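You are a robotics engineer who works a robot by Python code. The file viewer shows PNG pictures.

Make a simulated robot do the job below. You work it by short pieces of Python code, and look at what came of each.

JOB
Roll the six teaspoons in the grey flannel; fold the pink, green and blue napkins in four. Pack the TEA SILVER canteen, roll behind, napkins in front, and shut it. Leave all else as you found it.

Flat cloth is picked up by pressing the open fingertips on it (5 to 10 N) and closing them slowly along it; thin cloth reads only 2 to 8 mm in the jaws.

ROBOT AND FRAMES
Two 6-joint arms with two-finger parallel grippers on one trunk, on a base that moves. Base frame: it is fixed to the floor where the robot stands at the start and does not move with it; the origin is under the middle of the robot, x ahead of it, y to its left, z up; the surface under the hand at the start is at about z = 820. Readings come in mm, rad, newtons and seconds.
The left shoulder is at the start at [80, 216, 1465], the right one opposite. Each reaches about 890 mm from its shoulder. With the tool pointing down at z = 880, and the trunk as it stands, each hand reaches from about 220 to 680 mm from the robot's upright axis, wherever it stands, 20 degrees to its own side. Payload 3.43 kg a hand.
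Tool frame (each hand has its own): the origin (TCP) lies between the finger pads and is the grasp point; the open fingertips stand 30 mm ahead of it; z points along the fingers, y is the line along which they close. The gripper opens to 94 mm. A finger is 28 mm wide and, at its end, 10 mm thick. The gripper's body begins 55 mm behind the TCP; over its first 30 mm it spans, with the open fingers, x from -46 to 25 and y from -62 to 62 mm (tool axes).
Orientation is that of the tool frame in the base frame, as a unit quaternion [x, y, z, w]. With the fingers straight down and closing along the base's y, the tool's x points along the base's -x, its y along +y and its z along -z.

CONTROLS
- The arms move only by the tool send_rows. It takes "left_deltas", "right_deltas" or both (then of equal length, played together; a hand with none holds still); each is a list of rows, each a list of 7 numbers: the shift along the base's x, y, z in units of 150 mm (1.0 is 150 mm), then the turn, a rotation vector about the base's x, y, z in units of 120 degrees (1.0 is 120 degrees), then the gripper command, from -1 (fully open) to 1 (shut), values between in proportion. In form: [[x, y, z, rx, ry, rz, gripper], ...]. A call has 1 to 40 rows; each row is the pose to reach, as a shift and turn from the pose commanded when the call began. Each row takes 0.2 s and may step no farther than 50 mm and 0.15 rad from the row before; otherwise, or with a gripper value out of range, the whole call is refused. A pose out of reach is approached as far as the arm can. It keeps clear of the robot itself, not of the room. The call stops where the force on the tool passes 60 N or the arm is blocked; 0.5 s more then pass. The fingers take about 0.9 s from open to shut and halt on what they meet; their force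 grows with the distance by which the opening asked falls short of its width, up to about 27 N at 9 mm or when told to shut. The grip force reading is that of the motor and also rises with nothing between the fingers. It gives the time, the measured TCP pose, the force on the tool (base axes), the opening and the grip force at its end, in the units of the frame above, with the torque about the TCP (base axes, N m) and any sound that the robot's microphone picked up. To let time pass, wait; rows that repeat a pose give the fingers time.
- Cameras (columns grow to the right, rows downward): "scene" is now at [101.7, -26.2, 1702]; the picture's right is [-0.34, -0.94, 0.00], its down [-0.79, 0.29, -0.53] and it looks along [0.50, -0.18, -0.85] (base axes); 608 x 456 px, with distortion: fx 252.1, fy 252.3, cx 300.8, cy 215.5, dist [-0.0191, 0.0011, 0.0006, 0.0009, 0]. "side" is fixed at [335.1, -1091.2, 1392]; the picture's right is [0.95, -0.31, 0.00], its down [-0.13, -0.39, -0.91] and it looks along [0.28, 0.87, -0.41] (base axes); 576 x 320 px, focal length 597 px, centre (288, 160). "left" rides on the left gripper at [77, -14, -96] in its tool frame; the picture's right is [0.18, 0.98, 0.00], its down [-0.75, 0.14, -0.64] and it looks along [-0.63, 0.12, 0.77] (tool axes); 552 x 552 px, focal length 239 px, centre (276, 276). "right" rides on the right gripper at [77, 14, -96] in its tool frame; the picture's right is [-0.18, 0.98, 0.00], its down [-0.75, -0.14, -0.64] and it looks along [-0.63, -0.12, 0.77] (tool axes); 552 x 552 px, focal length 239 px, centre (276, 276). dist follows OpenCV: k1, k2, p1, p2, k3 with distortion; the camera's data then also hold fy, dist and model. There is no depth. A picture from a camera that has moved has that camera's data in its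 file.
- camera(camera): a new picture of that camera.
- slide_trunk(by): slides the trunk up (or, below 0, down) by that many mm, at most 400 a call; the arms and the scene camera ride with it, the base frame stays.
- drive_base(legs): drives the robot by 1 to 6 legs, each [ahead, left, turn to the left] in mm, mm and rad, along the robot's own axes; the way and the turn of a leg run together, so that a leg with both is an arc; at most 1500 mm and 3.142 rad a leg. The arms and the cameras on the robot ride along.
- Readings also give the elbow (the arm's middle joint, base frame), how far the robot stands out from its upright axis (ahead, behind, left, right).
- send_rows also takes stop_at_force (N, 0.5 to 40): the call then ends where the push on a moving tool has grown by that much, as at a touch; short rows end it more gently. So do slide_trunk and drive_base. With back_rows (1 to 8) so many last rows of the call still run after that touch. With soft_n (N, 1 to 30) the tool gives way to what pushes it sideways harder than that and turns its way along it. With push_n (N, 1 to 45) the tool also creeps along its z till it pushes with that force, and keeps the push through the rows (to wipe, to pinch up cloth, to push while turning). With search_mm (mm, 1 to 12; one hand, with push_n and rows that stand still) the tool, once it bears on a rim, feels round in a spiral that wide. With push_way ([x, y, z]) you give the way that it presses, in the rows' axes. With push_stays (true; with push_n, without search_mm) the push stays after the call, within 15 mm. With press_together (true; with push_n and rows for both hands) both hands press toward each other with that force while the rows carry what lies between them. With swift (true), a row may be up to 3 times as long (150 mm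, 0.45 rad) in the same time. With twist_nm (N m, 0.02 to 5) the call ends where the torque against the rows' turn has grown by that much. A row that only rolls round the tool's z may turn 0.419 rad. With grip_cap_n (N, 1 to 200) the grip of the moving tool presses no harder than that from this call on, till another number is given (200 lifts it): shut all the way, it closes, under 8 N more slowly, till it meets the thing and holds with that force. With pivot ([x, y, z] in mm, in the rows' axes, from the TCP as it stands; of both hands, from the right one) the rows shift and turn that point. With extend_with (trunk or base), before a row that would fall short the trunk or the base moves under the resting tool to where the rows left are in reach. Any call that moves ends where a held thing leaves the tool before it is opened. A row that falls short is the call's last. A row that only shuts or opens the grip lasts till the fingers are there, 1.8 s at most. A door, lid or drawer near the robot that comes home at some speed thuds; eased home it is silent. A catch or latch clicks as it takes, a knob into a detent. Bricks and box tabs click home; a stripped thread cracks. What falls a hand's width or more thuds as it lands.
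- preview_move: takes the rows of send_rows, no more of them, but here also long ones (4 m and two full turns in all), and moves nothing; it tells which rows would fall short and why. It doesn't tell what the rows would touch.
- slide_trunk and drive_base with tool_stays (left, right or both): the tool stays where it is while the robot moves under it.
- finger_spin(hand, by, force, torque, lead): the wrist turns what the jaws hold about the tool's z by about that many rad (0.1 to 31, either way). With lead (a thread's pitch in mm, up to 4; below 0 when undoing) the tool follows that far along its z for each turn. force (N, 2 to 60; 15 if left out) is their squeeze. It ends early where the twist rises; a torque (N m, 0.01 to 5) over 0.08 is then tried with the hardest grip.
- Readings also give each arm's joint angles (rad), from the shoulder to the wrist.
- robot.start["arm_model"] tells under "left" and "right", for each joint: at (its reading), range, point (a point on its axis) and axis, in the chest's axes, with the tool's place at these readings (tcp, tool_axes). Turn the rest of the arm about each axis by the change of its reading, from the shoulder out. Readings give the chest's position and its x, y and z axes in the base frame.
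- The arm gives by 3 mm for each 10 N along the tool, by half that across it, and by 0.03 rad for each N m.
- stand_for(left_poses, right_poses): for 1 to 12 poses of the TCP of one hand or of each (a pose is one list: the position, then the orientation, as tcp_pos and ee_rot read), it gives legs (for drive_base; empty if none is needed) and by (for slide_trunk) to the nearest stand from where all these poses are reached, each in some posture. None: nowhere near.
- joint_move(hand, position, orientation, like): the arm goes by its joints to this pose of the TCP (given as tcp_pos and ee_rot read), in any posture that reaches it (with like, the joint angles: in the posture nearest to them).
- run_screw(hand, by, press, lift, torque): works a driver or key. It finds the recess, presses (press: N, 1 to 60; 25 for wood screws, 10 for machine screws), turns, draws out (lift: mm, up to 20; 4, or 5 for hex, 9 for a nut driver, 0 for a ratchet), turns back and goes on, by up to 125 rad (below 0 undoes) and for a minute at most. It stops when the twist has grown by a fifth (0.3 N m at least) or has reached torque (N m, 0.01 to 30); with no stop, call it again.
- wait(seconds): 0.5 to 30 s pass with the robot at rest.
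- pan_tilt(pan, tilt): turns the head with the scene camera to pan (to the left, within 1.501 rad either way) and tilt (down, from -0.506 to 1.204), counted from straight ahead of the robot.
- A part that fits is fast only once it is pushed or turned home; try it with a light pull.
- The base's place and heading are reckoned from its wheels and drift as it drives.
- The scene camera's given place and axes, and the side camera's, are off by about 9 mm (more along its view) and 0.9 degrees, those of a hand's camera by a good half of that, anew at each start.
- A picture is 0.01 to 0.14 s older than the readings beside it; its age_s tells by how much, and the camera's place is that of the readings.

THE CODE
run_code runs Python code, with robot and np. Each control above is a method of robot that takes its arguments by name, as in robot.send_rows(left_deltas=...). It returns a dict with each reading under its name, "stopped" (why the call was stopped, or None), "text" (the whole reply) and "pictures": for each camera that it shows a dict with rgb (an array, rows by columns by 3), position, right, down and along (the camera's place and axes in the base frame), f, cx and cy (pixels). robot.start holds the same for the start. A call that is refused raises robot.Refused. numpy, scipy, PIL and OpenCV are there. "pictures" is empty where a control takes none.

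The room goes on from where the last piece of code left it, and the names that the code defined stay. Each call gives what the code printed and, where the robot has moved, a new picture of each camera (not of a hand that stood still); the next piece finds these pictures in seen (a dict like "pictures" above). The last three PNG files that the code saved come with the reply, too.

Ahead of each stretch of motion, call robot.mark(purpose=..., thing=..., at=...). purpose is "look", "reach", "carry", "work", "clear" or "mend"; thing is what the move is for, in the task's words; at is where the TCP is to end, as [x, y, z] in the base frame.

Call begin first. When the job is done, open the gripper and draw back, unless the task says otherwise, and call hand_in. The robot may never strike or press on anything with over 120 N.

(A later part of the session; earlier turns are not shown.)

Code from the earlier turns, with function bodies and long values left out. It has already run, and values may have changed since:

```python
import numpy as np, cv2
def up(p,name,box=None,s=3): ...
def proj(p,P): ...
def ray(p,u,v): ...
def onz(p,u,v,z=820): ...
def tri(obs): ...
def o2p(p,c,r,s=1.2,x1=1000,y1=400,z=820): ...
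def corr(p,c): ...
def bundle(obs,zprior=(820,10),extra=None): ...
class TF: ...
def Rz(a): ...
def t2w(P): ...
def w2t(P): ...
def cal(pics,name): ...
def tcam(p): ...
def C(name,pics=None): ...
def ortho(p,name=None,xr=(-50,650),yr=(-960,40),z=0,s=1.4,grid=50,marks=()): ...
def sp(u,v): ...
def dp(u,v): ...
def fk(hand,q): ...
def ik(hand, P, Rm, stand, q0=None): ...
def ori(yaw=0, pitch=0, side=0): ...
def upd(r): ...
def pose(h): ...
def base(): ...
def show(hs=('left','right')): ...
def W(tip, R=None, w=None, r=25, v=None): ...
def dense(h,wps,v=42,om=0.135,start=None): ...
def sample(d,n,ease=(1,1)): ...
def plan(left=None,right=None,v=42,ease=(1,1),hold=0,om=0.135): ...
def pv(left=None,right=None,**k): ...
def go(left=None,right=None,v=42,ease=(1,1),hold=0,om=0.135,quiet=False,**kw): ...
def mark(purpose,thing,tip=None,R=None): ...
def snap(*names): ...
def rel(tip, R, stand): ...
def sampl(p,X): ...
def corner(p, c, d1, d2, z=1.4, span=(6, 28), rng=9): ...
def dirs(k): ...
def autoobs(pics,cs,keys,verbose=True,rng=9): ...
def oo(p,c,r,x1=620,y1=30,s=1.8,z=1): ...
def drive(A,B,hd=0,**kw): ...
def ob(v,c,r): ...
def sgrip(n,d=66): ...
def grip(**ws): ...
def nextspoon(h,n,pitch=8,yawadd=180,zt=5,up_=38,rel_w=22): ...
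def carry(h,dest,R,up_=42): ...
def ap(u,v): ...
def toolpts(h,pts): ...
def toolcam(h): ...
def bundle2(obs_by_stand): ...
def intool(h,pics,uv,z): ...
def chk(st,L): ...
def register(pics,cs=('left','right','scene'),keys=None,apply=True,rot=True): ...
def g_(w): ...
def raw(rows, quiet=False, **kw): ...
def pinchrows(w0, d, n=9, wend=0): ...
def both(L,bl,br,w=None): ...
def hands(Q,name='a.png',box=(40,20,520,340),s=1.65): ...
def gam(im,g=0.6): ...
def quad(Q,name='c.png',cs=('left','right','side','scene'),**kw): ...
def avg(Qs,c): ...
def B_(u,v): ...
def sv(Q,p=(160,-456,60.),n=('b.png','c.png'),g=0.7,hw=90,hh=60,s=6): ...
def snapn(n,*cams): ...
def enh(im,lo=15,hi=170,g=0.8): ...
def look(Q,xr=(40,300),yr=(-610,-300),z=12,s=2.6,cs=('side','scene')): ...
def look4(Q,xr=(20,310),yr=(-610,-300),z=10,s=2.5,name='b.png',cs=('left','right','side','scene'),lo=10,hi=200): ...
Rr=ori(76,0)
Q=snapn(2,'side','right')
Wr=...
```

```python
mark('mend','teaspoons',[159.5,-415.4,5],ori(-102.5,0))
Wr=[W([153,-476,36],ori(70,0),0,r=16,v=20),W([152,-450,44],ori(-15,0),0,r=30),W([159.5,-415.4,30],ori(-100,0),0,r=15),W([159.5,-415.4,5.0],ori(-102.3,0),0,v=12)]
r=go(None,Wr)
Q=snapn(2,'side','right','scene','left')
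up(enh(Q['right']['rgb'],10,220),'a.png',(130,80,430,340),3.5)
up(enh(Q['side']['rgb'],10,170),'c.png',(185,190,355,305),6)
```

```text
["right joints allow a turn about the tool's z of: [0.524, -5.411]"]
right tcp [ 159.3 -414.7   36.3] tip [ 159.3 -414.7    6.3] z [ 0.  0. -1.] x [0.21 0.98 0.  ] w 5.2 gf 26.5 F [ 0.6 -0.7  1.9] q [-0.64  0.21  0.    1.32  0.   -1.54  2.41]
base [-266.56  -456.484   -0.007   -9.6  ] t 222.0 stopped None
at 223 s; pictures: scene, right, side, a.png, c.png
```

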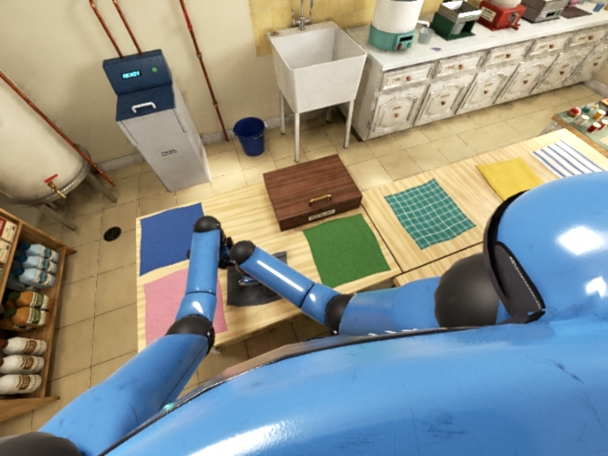

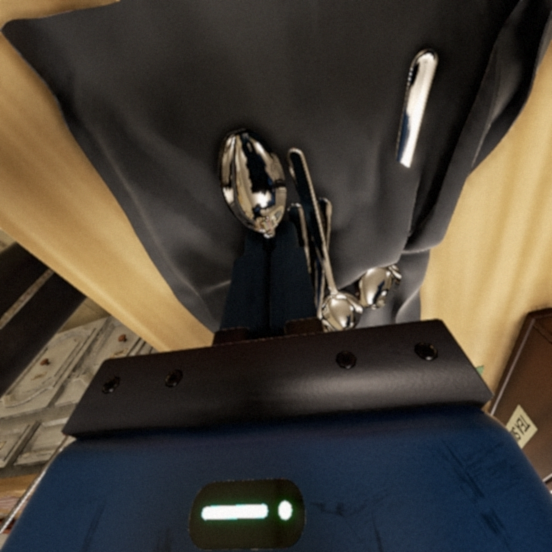

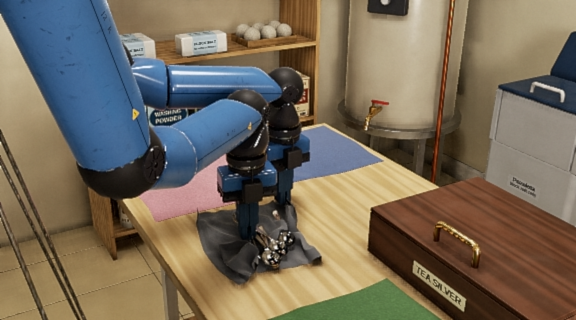

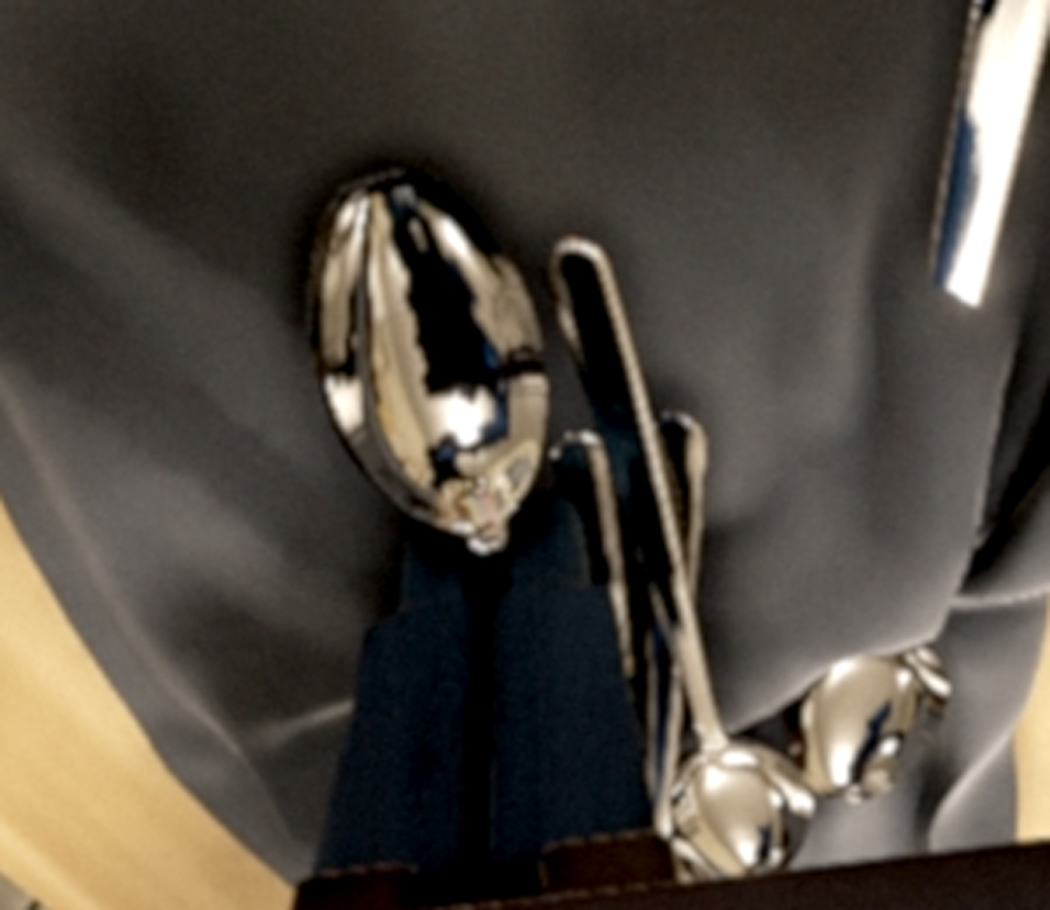

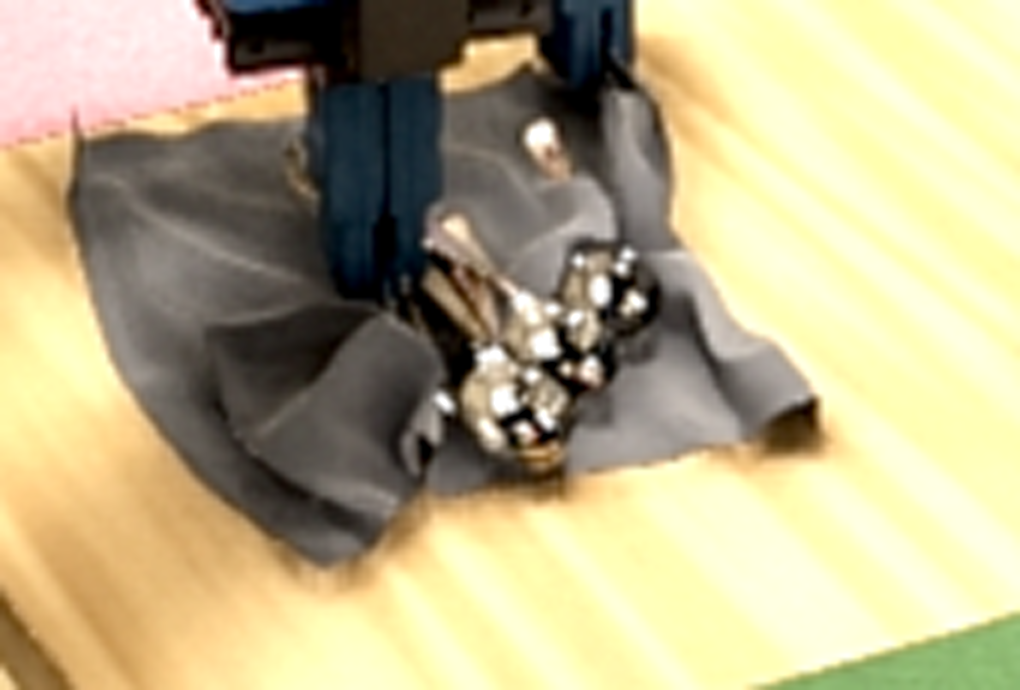

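```python
Q=snapn(4,'side','right','scene','left')
look4(Q,xr=(50,300),yr=(-600,-300),s=2.6,z=8)
up(enh(Q['right']['rgb'],5,130),'a.png',(0,0,552,350),2.5)
up(enh(Q['side']['rgb'],10,150),'c.png',(190,200,330,292),9)
```

```text
at 223 s; pictures: b.png, a.png, c.png
```

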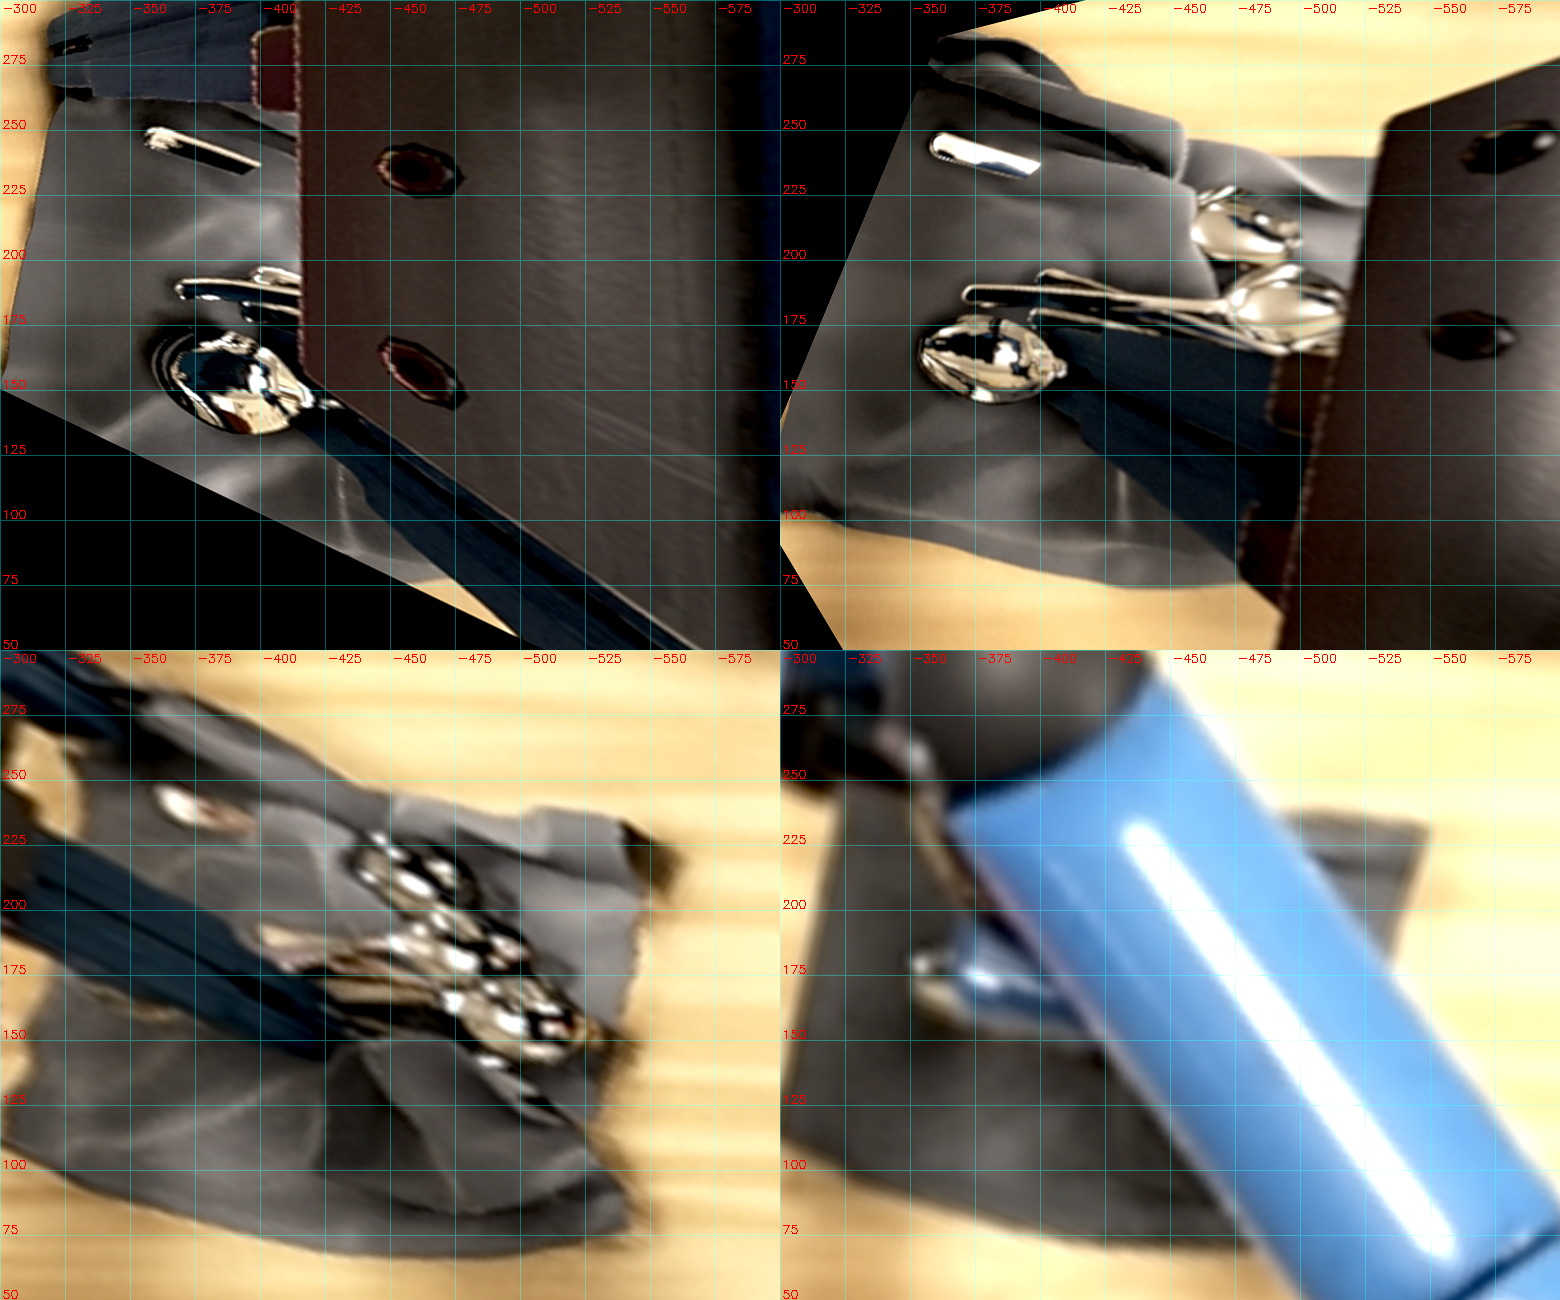

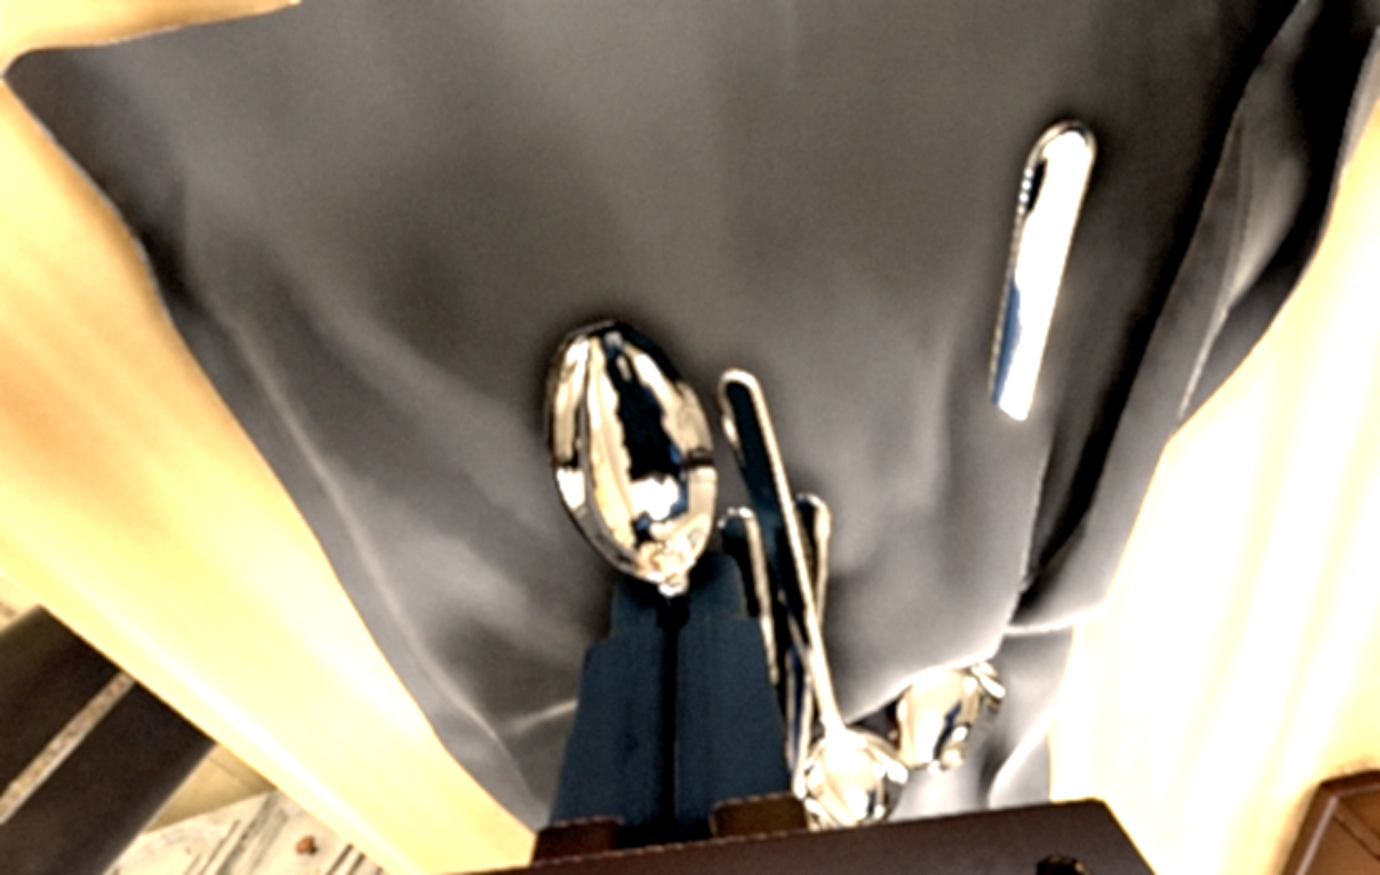

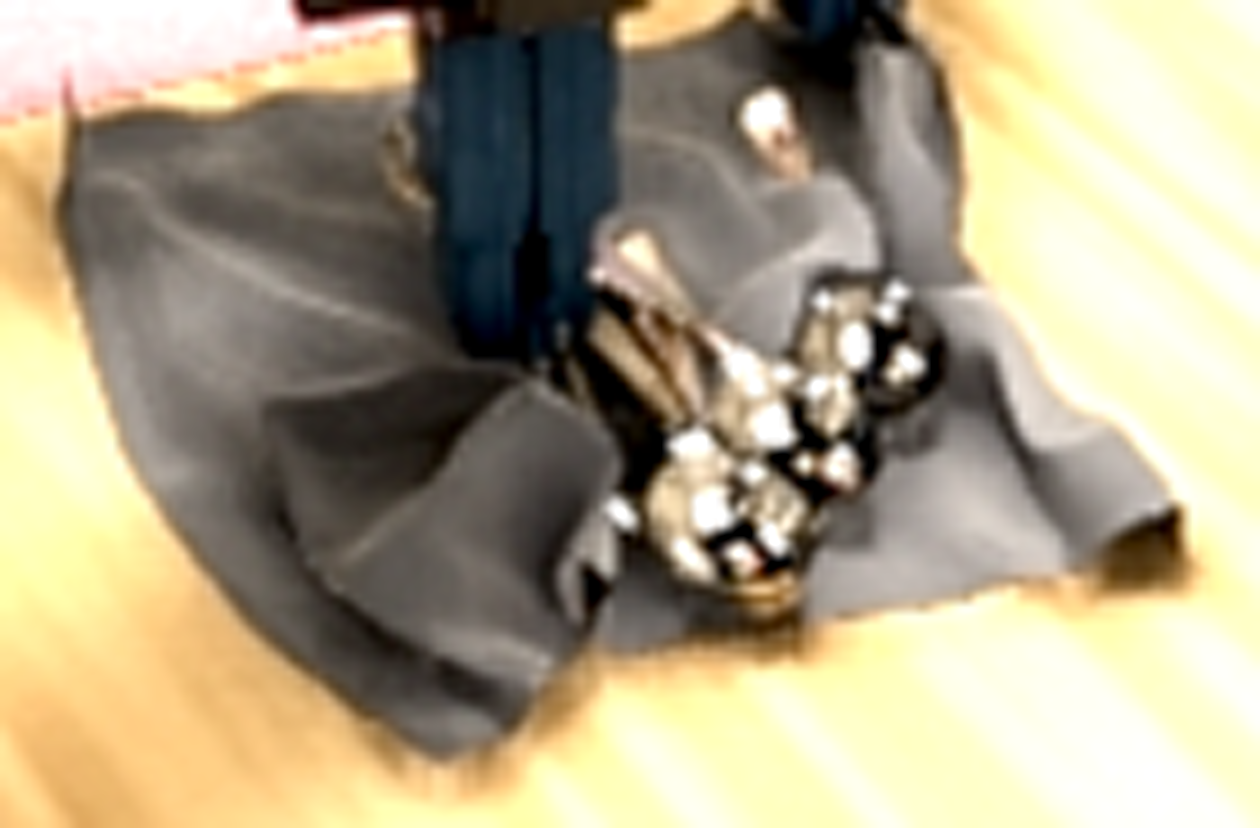

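```python
mark('mend','teaspoons',[172,-455,65],ori(-95,0))
r=grip(right=14)
r=go(None,[W([159,-416,40],ori(-102,0),14,r=20,v=25),W([150,-490,80],ori(-95,0),26)])
Q=snapn(3,'side','right','scene','left')
look4(Q,xr=(50,300),yr=(-600,-300),s=2.6,z=8)
up(enh(Q['right']['rgb'],5,170),'a.png',(100,20,450,340),3)
up(enh(Q['side']['rgb'],10,150),'c.png',(190,200,330,292),9)
```

```text
['left_mean force: [0.44, -0.88, 1.76]', 'right_mean force: [0.48, -0.47, 2.7]']
right tcp [ 159.3 -414.4   36.2] tip [ 159.4 -414.4    6.2] z [ 0. -0. -1.] x [ 0.21  0.98 -0.  ] w 14.0 gf 0.1 F [ 0.3 -0.4  3. ] q [-0.64  0.21  0.    1.32 -0.   -1.54  2.42]
base [-266.56  -456.484   -0.007   -9.7  ] t 223.3 stopped None
["right joints allow a turn about the tool's z of: [0.873, -5.061]"]
right tcp [ 150.3 -490.6  109. ] tip [ 150.1 -490.4   79. ] z [-0.    0.01 -1.  ] x [0.09 1.   0.01] w 26.3 gf 0.0 F [ 2.3 -0.2 -0.6] q [-0.48  0.07  0.    1.73  0.01 -1.81  2.14]
base [-266.56  -456.484   -0.007   -9.7  ] t 224.7 stopped None
at 225 s; pictures: scene, right, side, b.png, a.png, c.png
```

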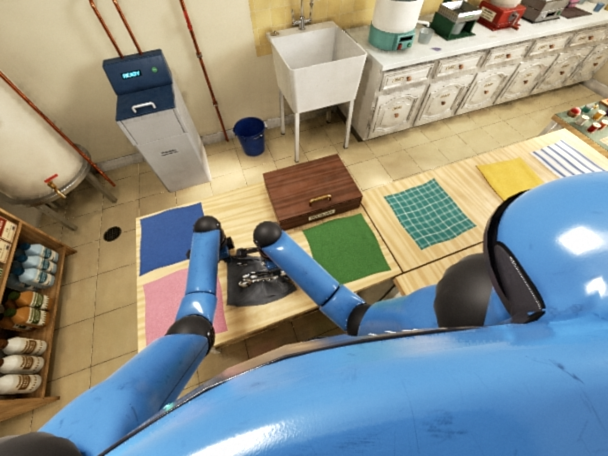

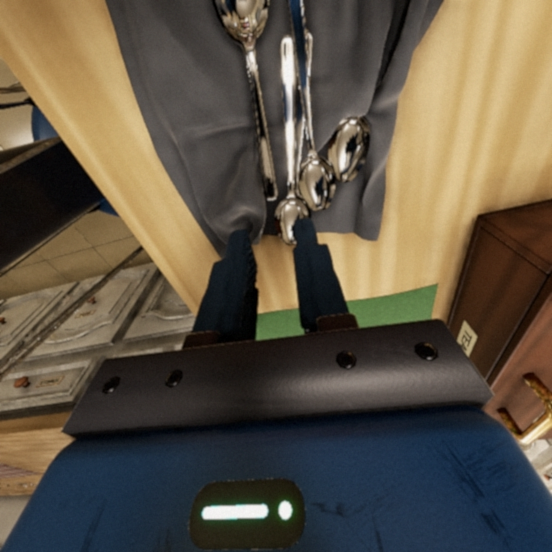

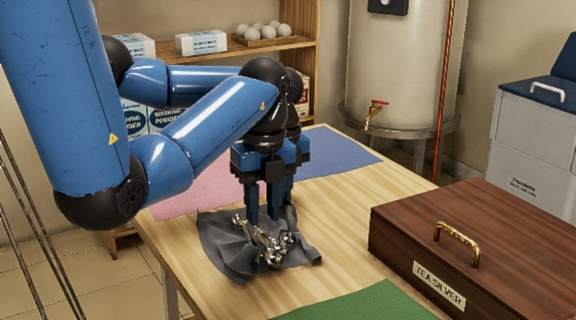

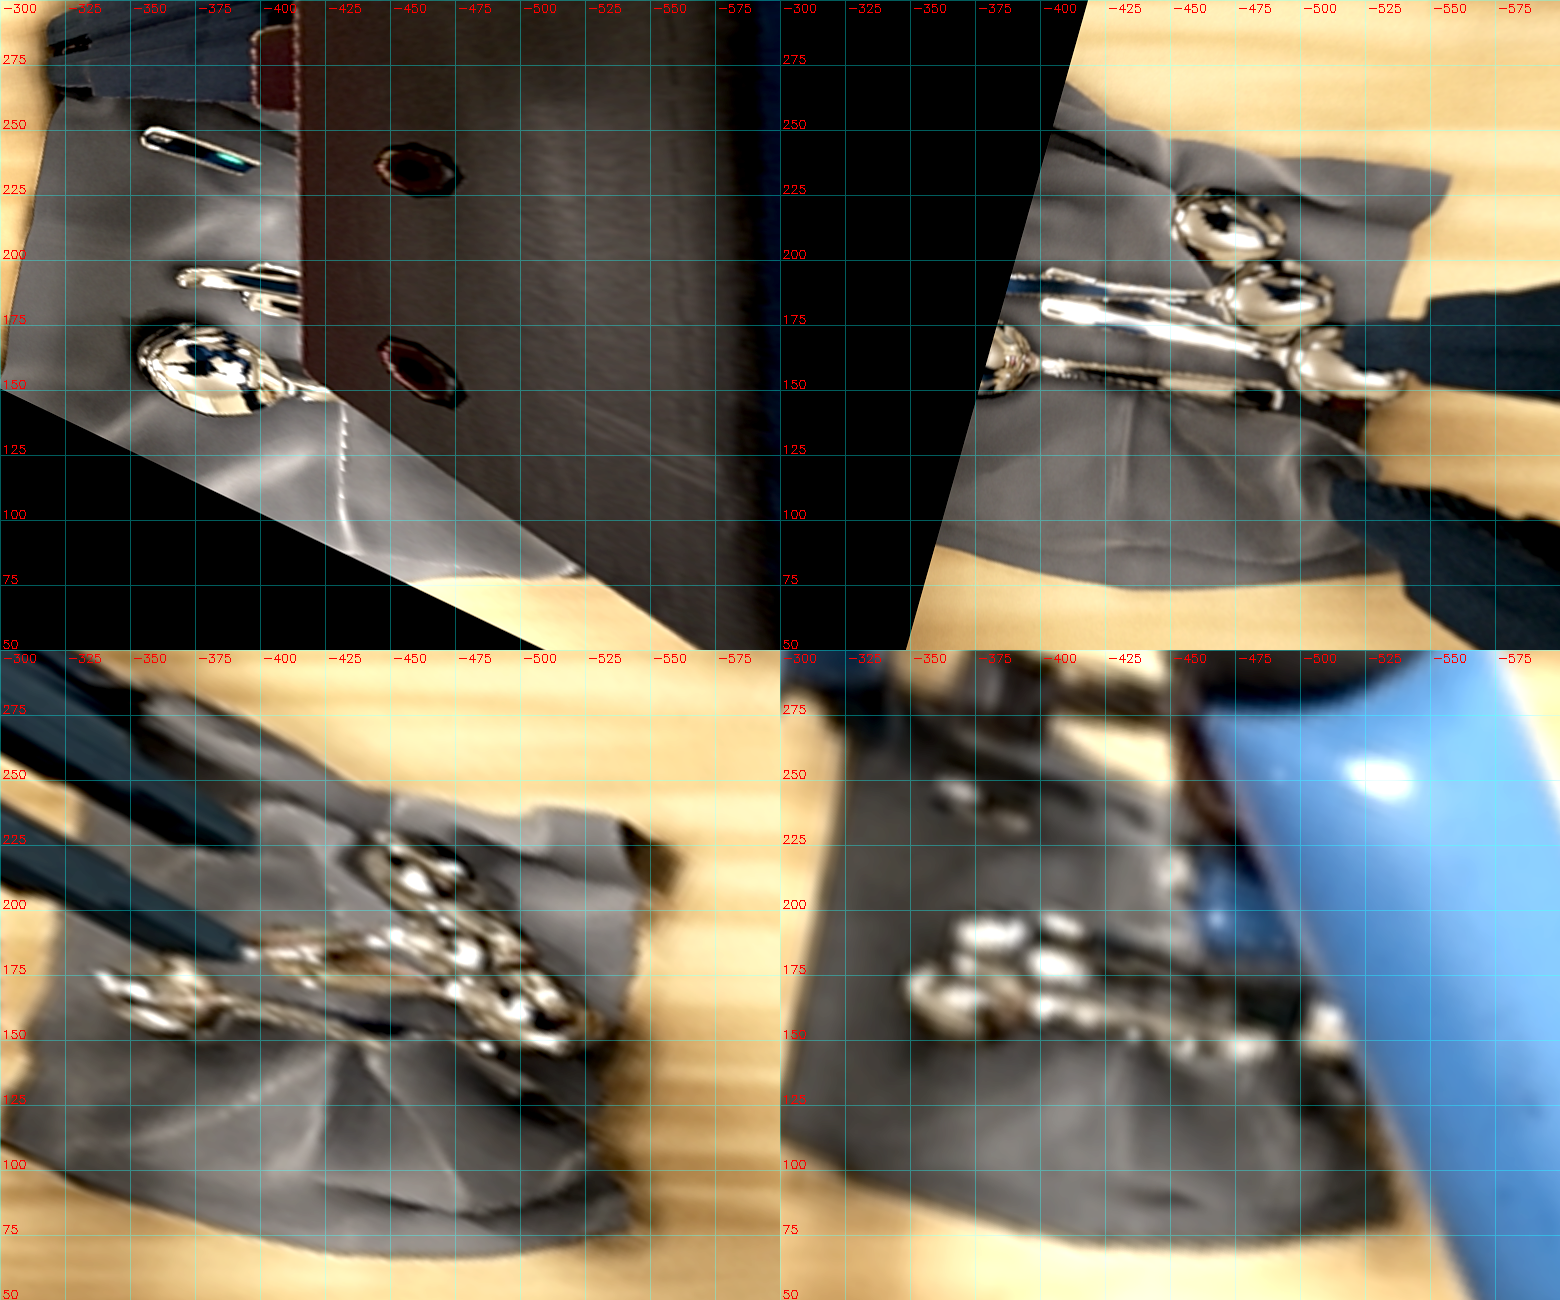

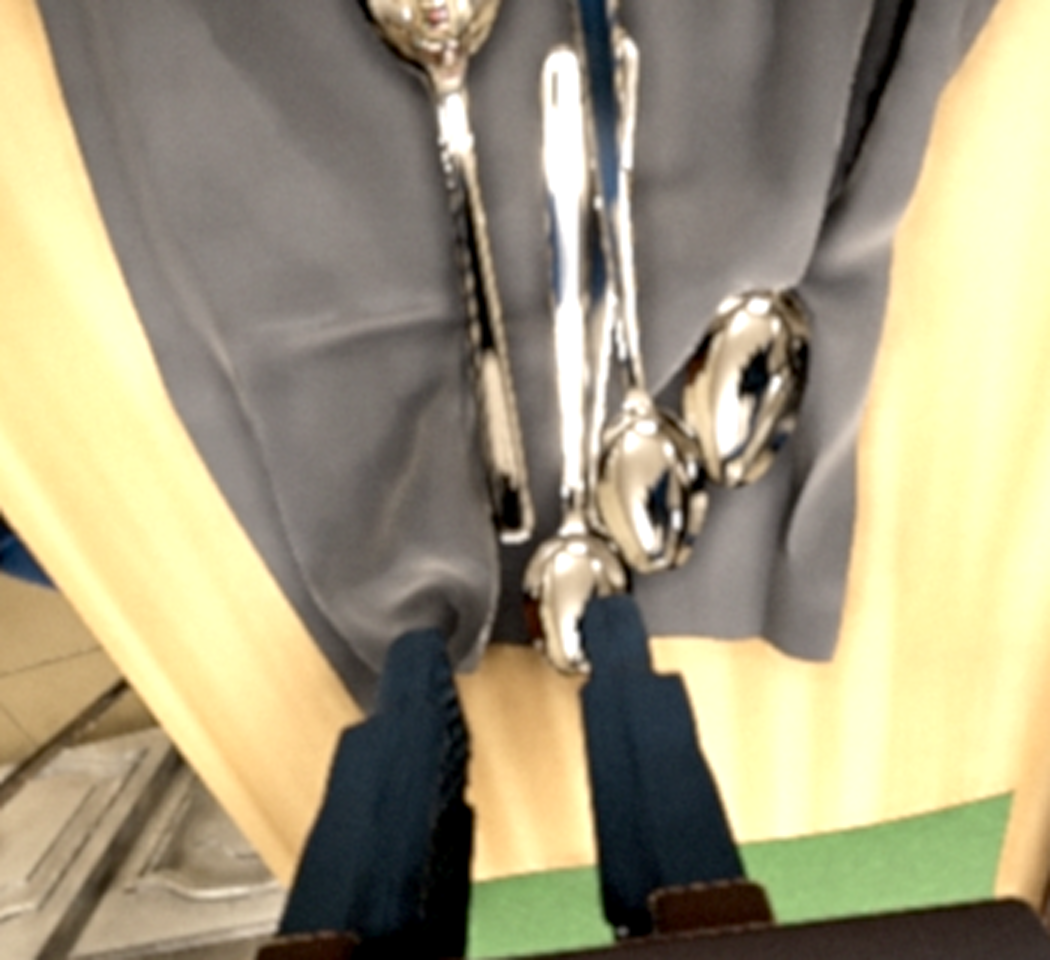

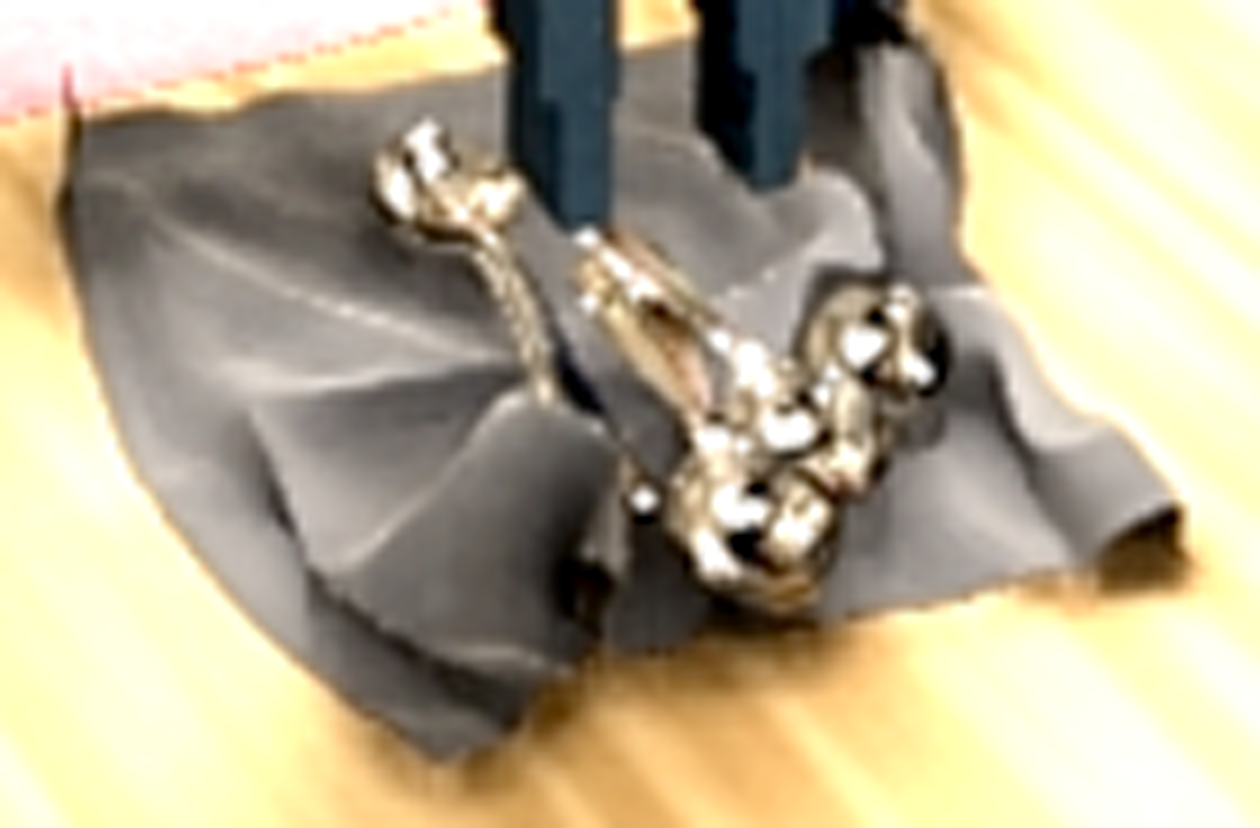

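```python
cl,cr,cd,cs=[C(c,Q) for c in('left','right','side','scene')]
print(onz(cd,190+445/9,200+765/9,1.5),onz(cd,190+510/9,200+725/9,1.5),onz(cd,190+330/9,200+680/9,1.5),onz(cr,100+372/3,20+705/3,1.5))
Rr=ori(-92,0)
mark('mend','grey flannel',[78,-524,2],Rr)
r=go(None,[W([77,-523,30],Rr,0,r=18),W([77,-523,3.5],Rr,0,v=16)])
Q=snapn(2,'side','right')
up(enh(Q['right']['rgb'],5,170),'a.png',(130,120,420,340),3.5)
up(enh(Q['side']['rgb'],10,150),'c.png',(190,200,330,305),8)
```

```text
[  81.642 -534.642    1.5  ] [  96.994 -529.795    1.5  ] [  74.96  -501.386    1.5  ] [  81.43  -537.871    1.5  ]
["right joints allow a turn about the tool's z of: [0.873, -5.061]"]
right tcp [  76.8 -523.5   33.1] tip [  76.8 -523.5    3.1] z [-0.  0. -1.] x [0.03 1.   0.  ] w 0.0 gf 19.3 F [-0.1 -0.7  0.6] q [-0.5  -0.15  0.    1.73  0.   -1.58  2.11]
base [-266.56  -456.484   -0.007   -9.7  ] t 226.4 stopped None
at 226 s; pictures: scene, right, side, a.png, c.png
```

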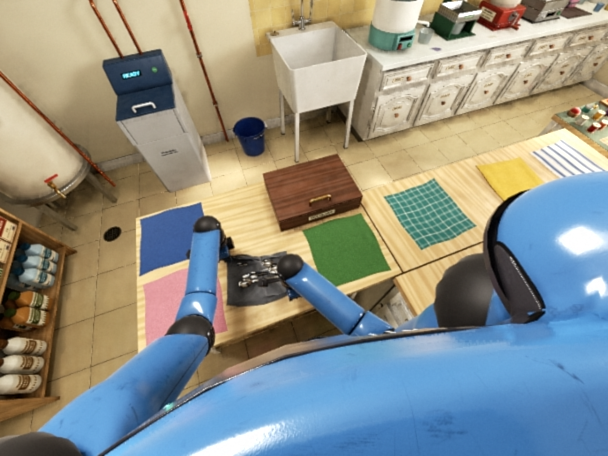

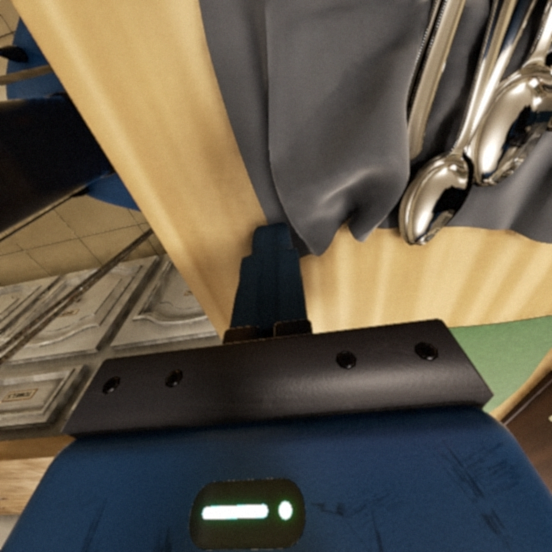

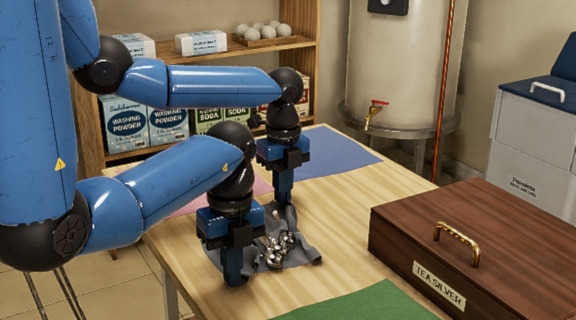

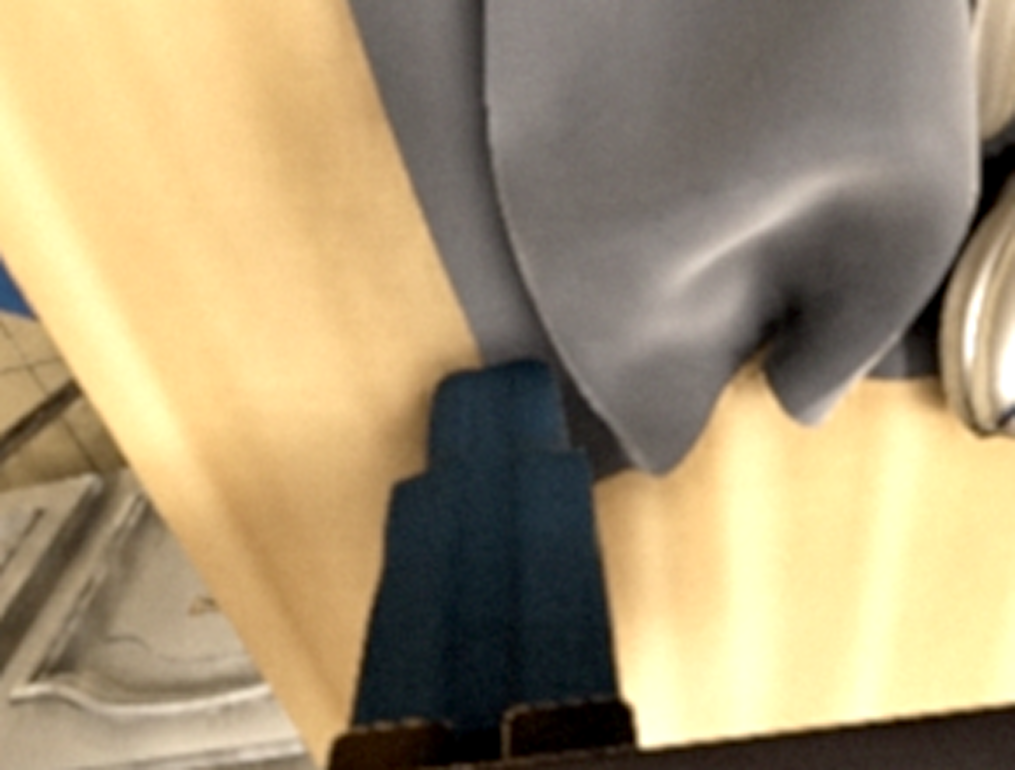

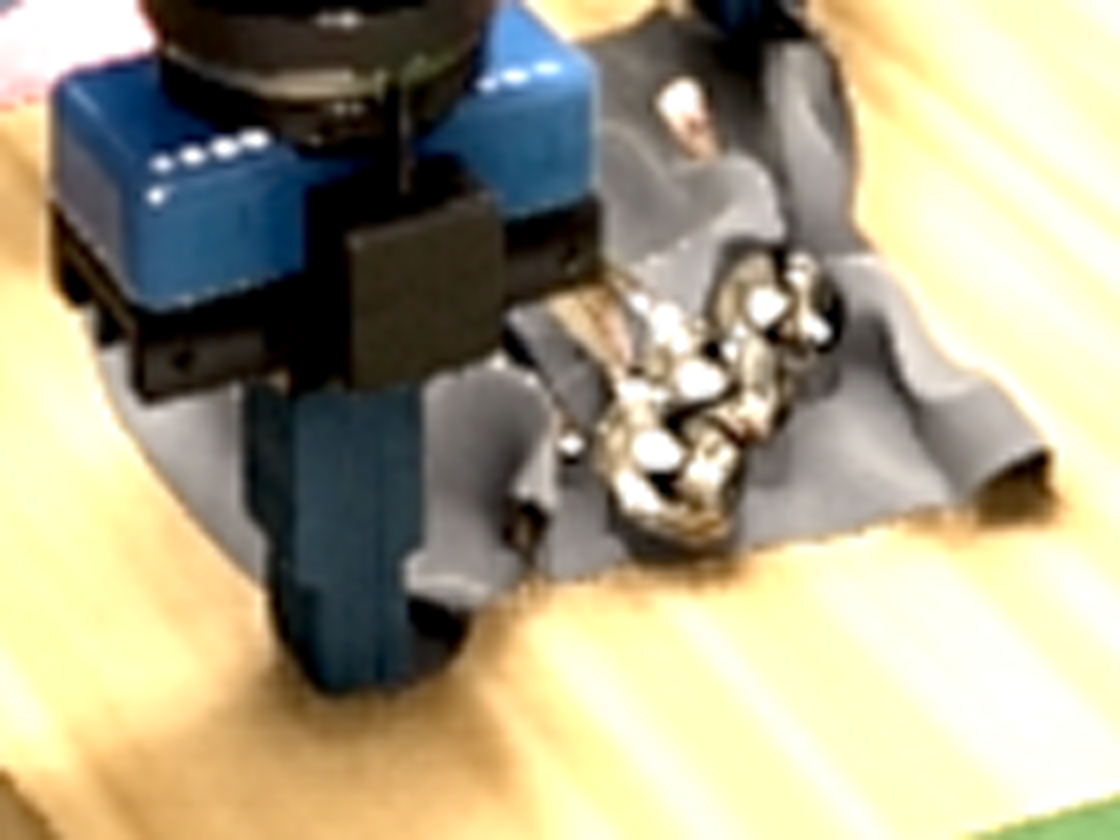

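```python
mark('mend','grey flannel',[48,-568,2],Rr)
rows=[(2,0,0,0),(2,0,-1,0),(2,0,-1,0)]+[(2-31*t,-45*t,-1,0) for t in np.linspace(0,1,8)[1:]]
r=raw({'right':rows},push_n=8)
Q=snapn(2,'side','right','scene','left')
look4(Q,xr=(20,300),yr=(-600,-290),s=2.5,z=6)
up(enh(Q['side']['rgb'],10,150),'c.png',(180,200,340,312),7)
```

```text
right tcp [  49.7 -566.    31.7] tip [  49.9 -565.9    1.7] z [ 0.01  0.   -1.  ] x [0.03 1.   0.01] w 0.0 gf 19.6 F [3.4 3.6 9.3] q [-0.41 -0.27  0.    1.83  0.   -1.55  2.01]
base [-266.56  -456.484   -0.007   -9.6  ] t 228.9 stopped None
at 229 s; pictures: scene, right, side, b.png, c.png
```

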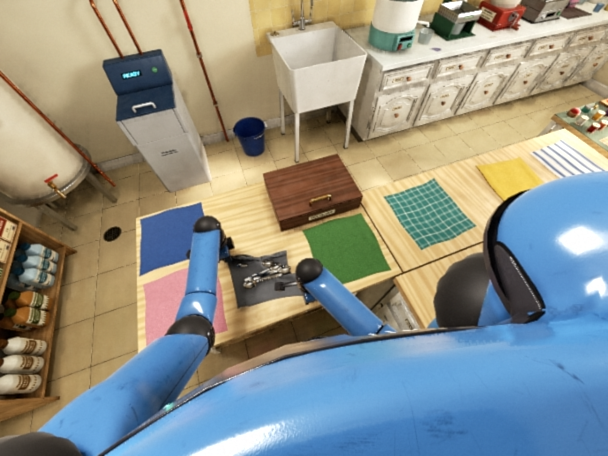

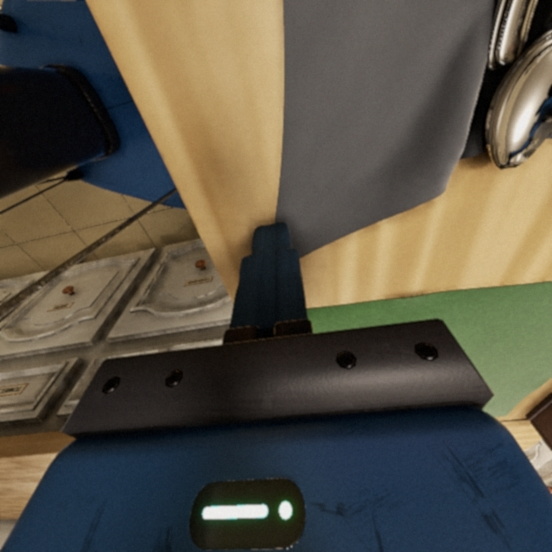

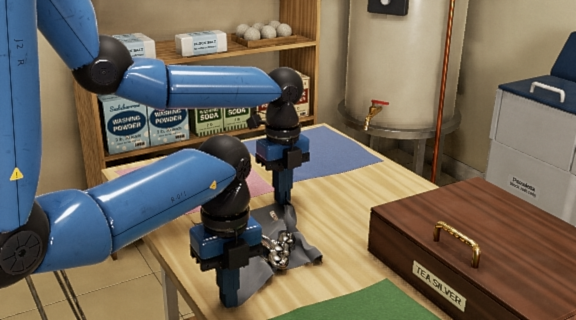

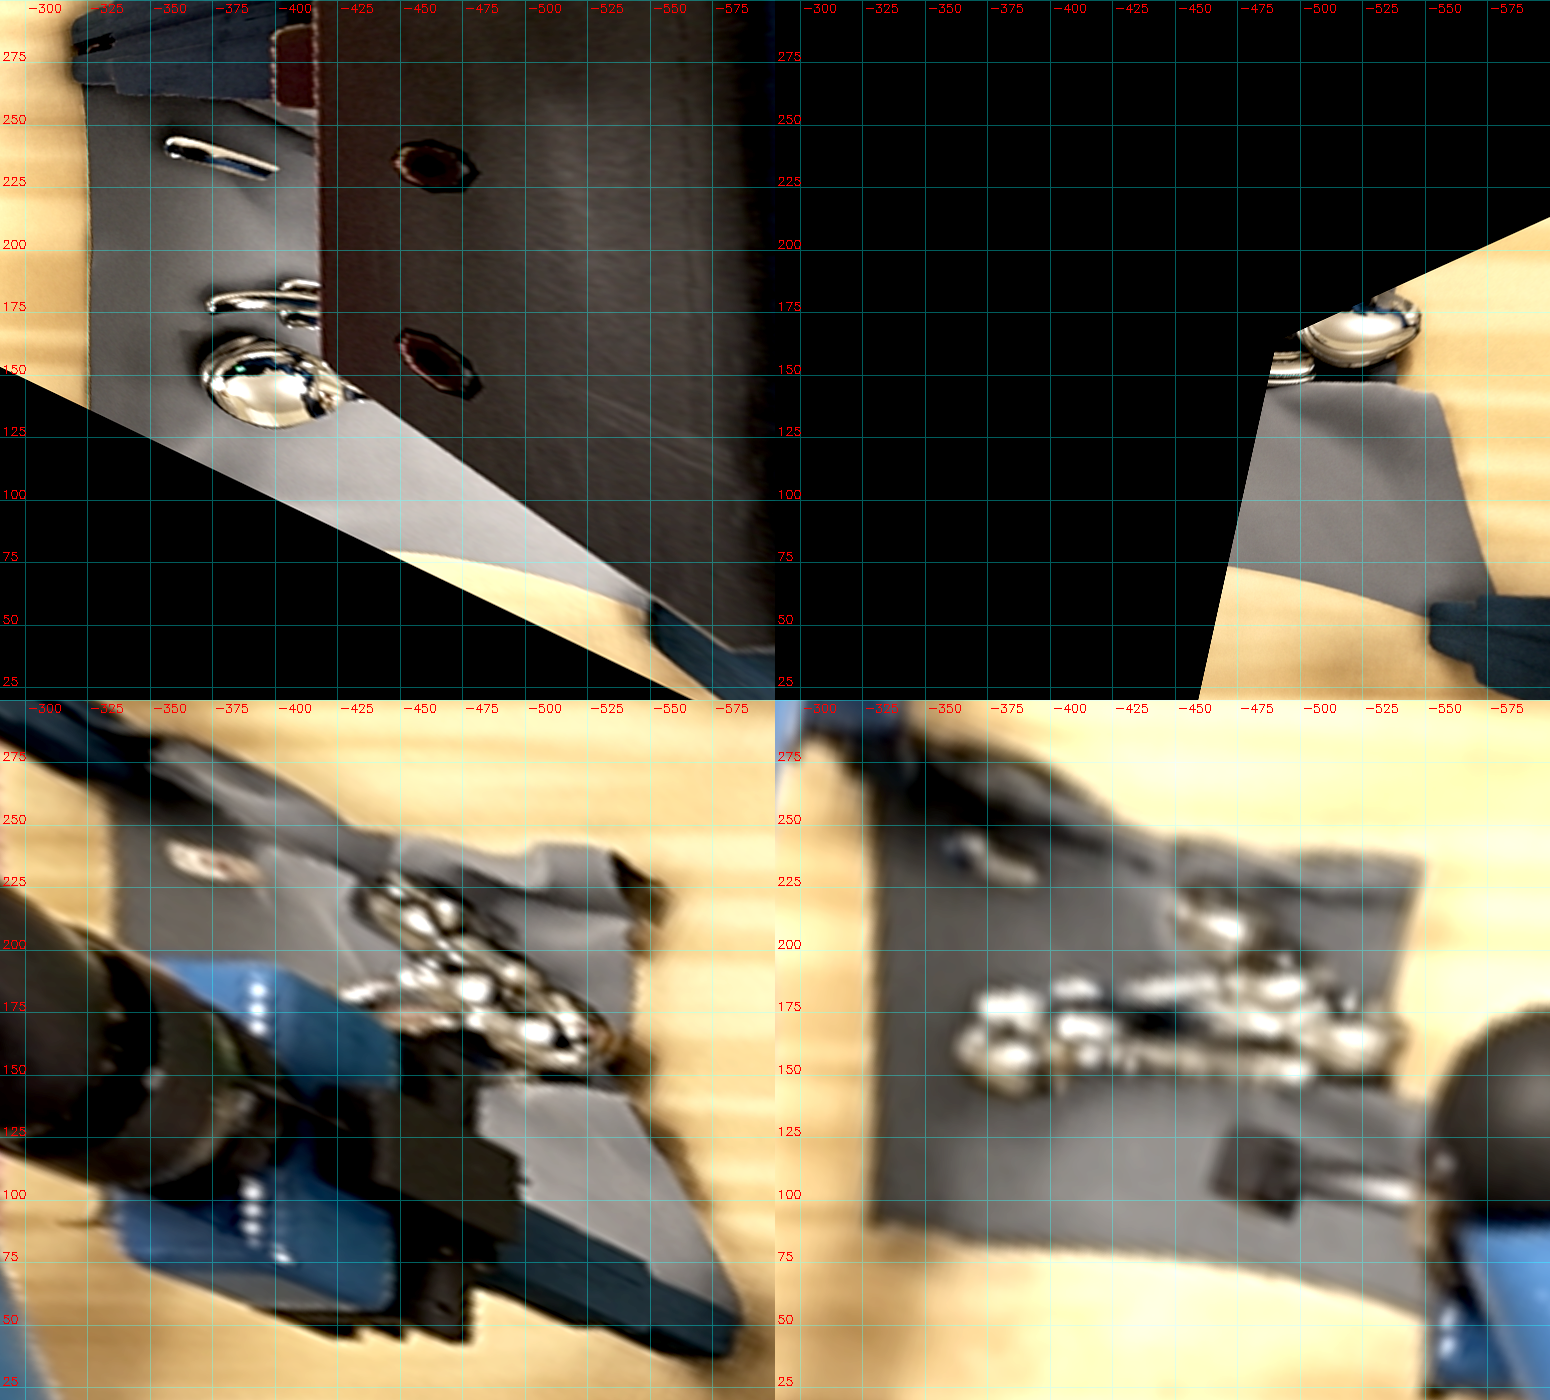

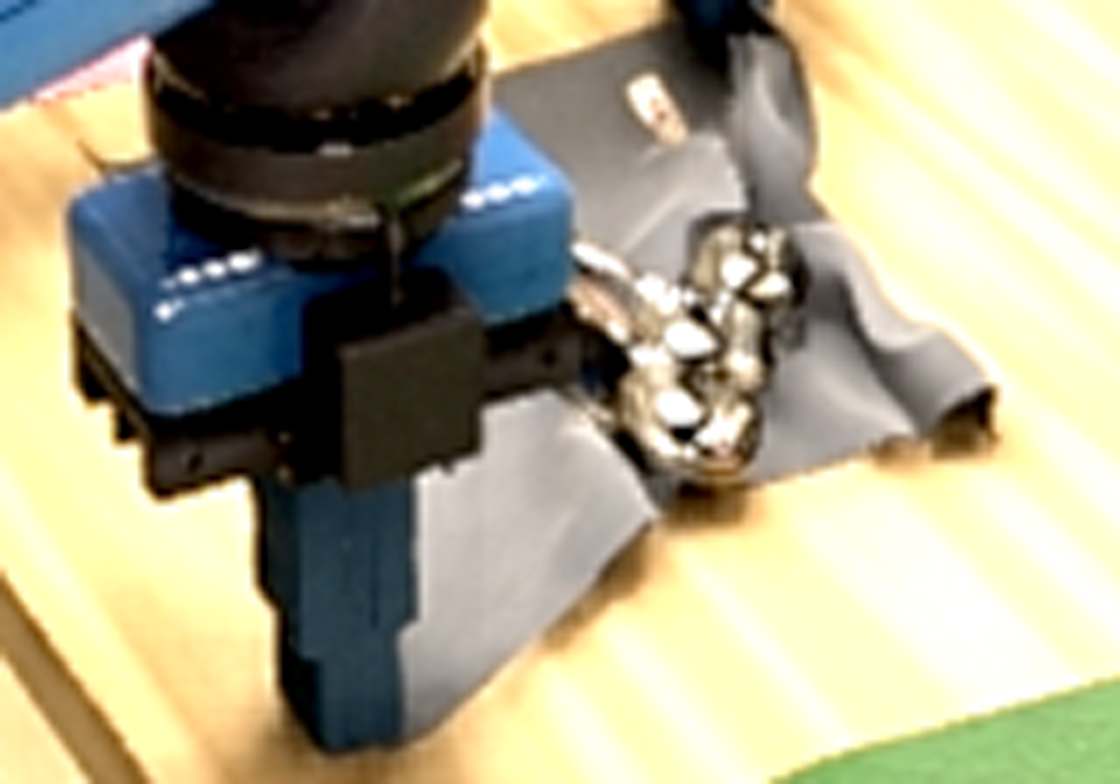

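```python
Rr=ori(-90,0)
mark('mend','teaspoons',[177,-458,6],Rr)
r=go(None,[W([52,-564,40],Rr,6,r=25),W([176,-470,58],Rr,28)])
Q=snapn(3,'side','right','scene','left')
look4(Q,xr=(100,270),yr=(-570,-330),s=3.3,z=12)
up(enh(Q['right']['rgb'],5,200),'a.png',(130,0,420,300),3.5)
```

```text
["right joints allow a turn about the tool's z of: [0.873, -5.061]"]
right tcp [ 174.3 -471.9   84.2] tip [ 174.1 -472.    54.2] z [-0.01 -0.   -1.  ] x [ 0.  1. -0.] w 29.1 gf 0.0 F [0.  0.  0.8] q [-0.5   0.16  0.    1.55  0.   -1.71  2.07]
base [-266.56  -456.484   -0.007   -9.7  ] t 230.6 stopped None
at 231 s; pictures: scene, right, side, b.png, a.png
```

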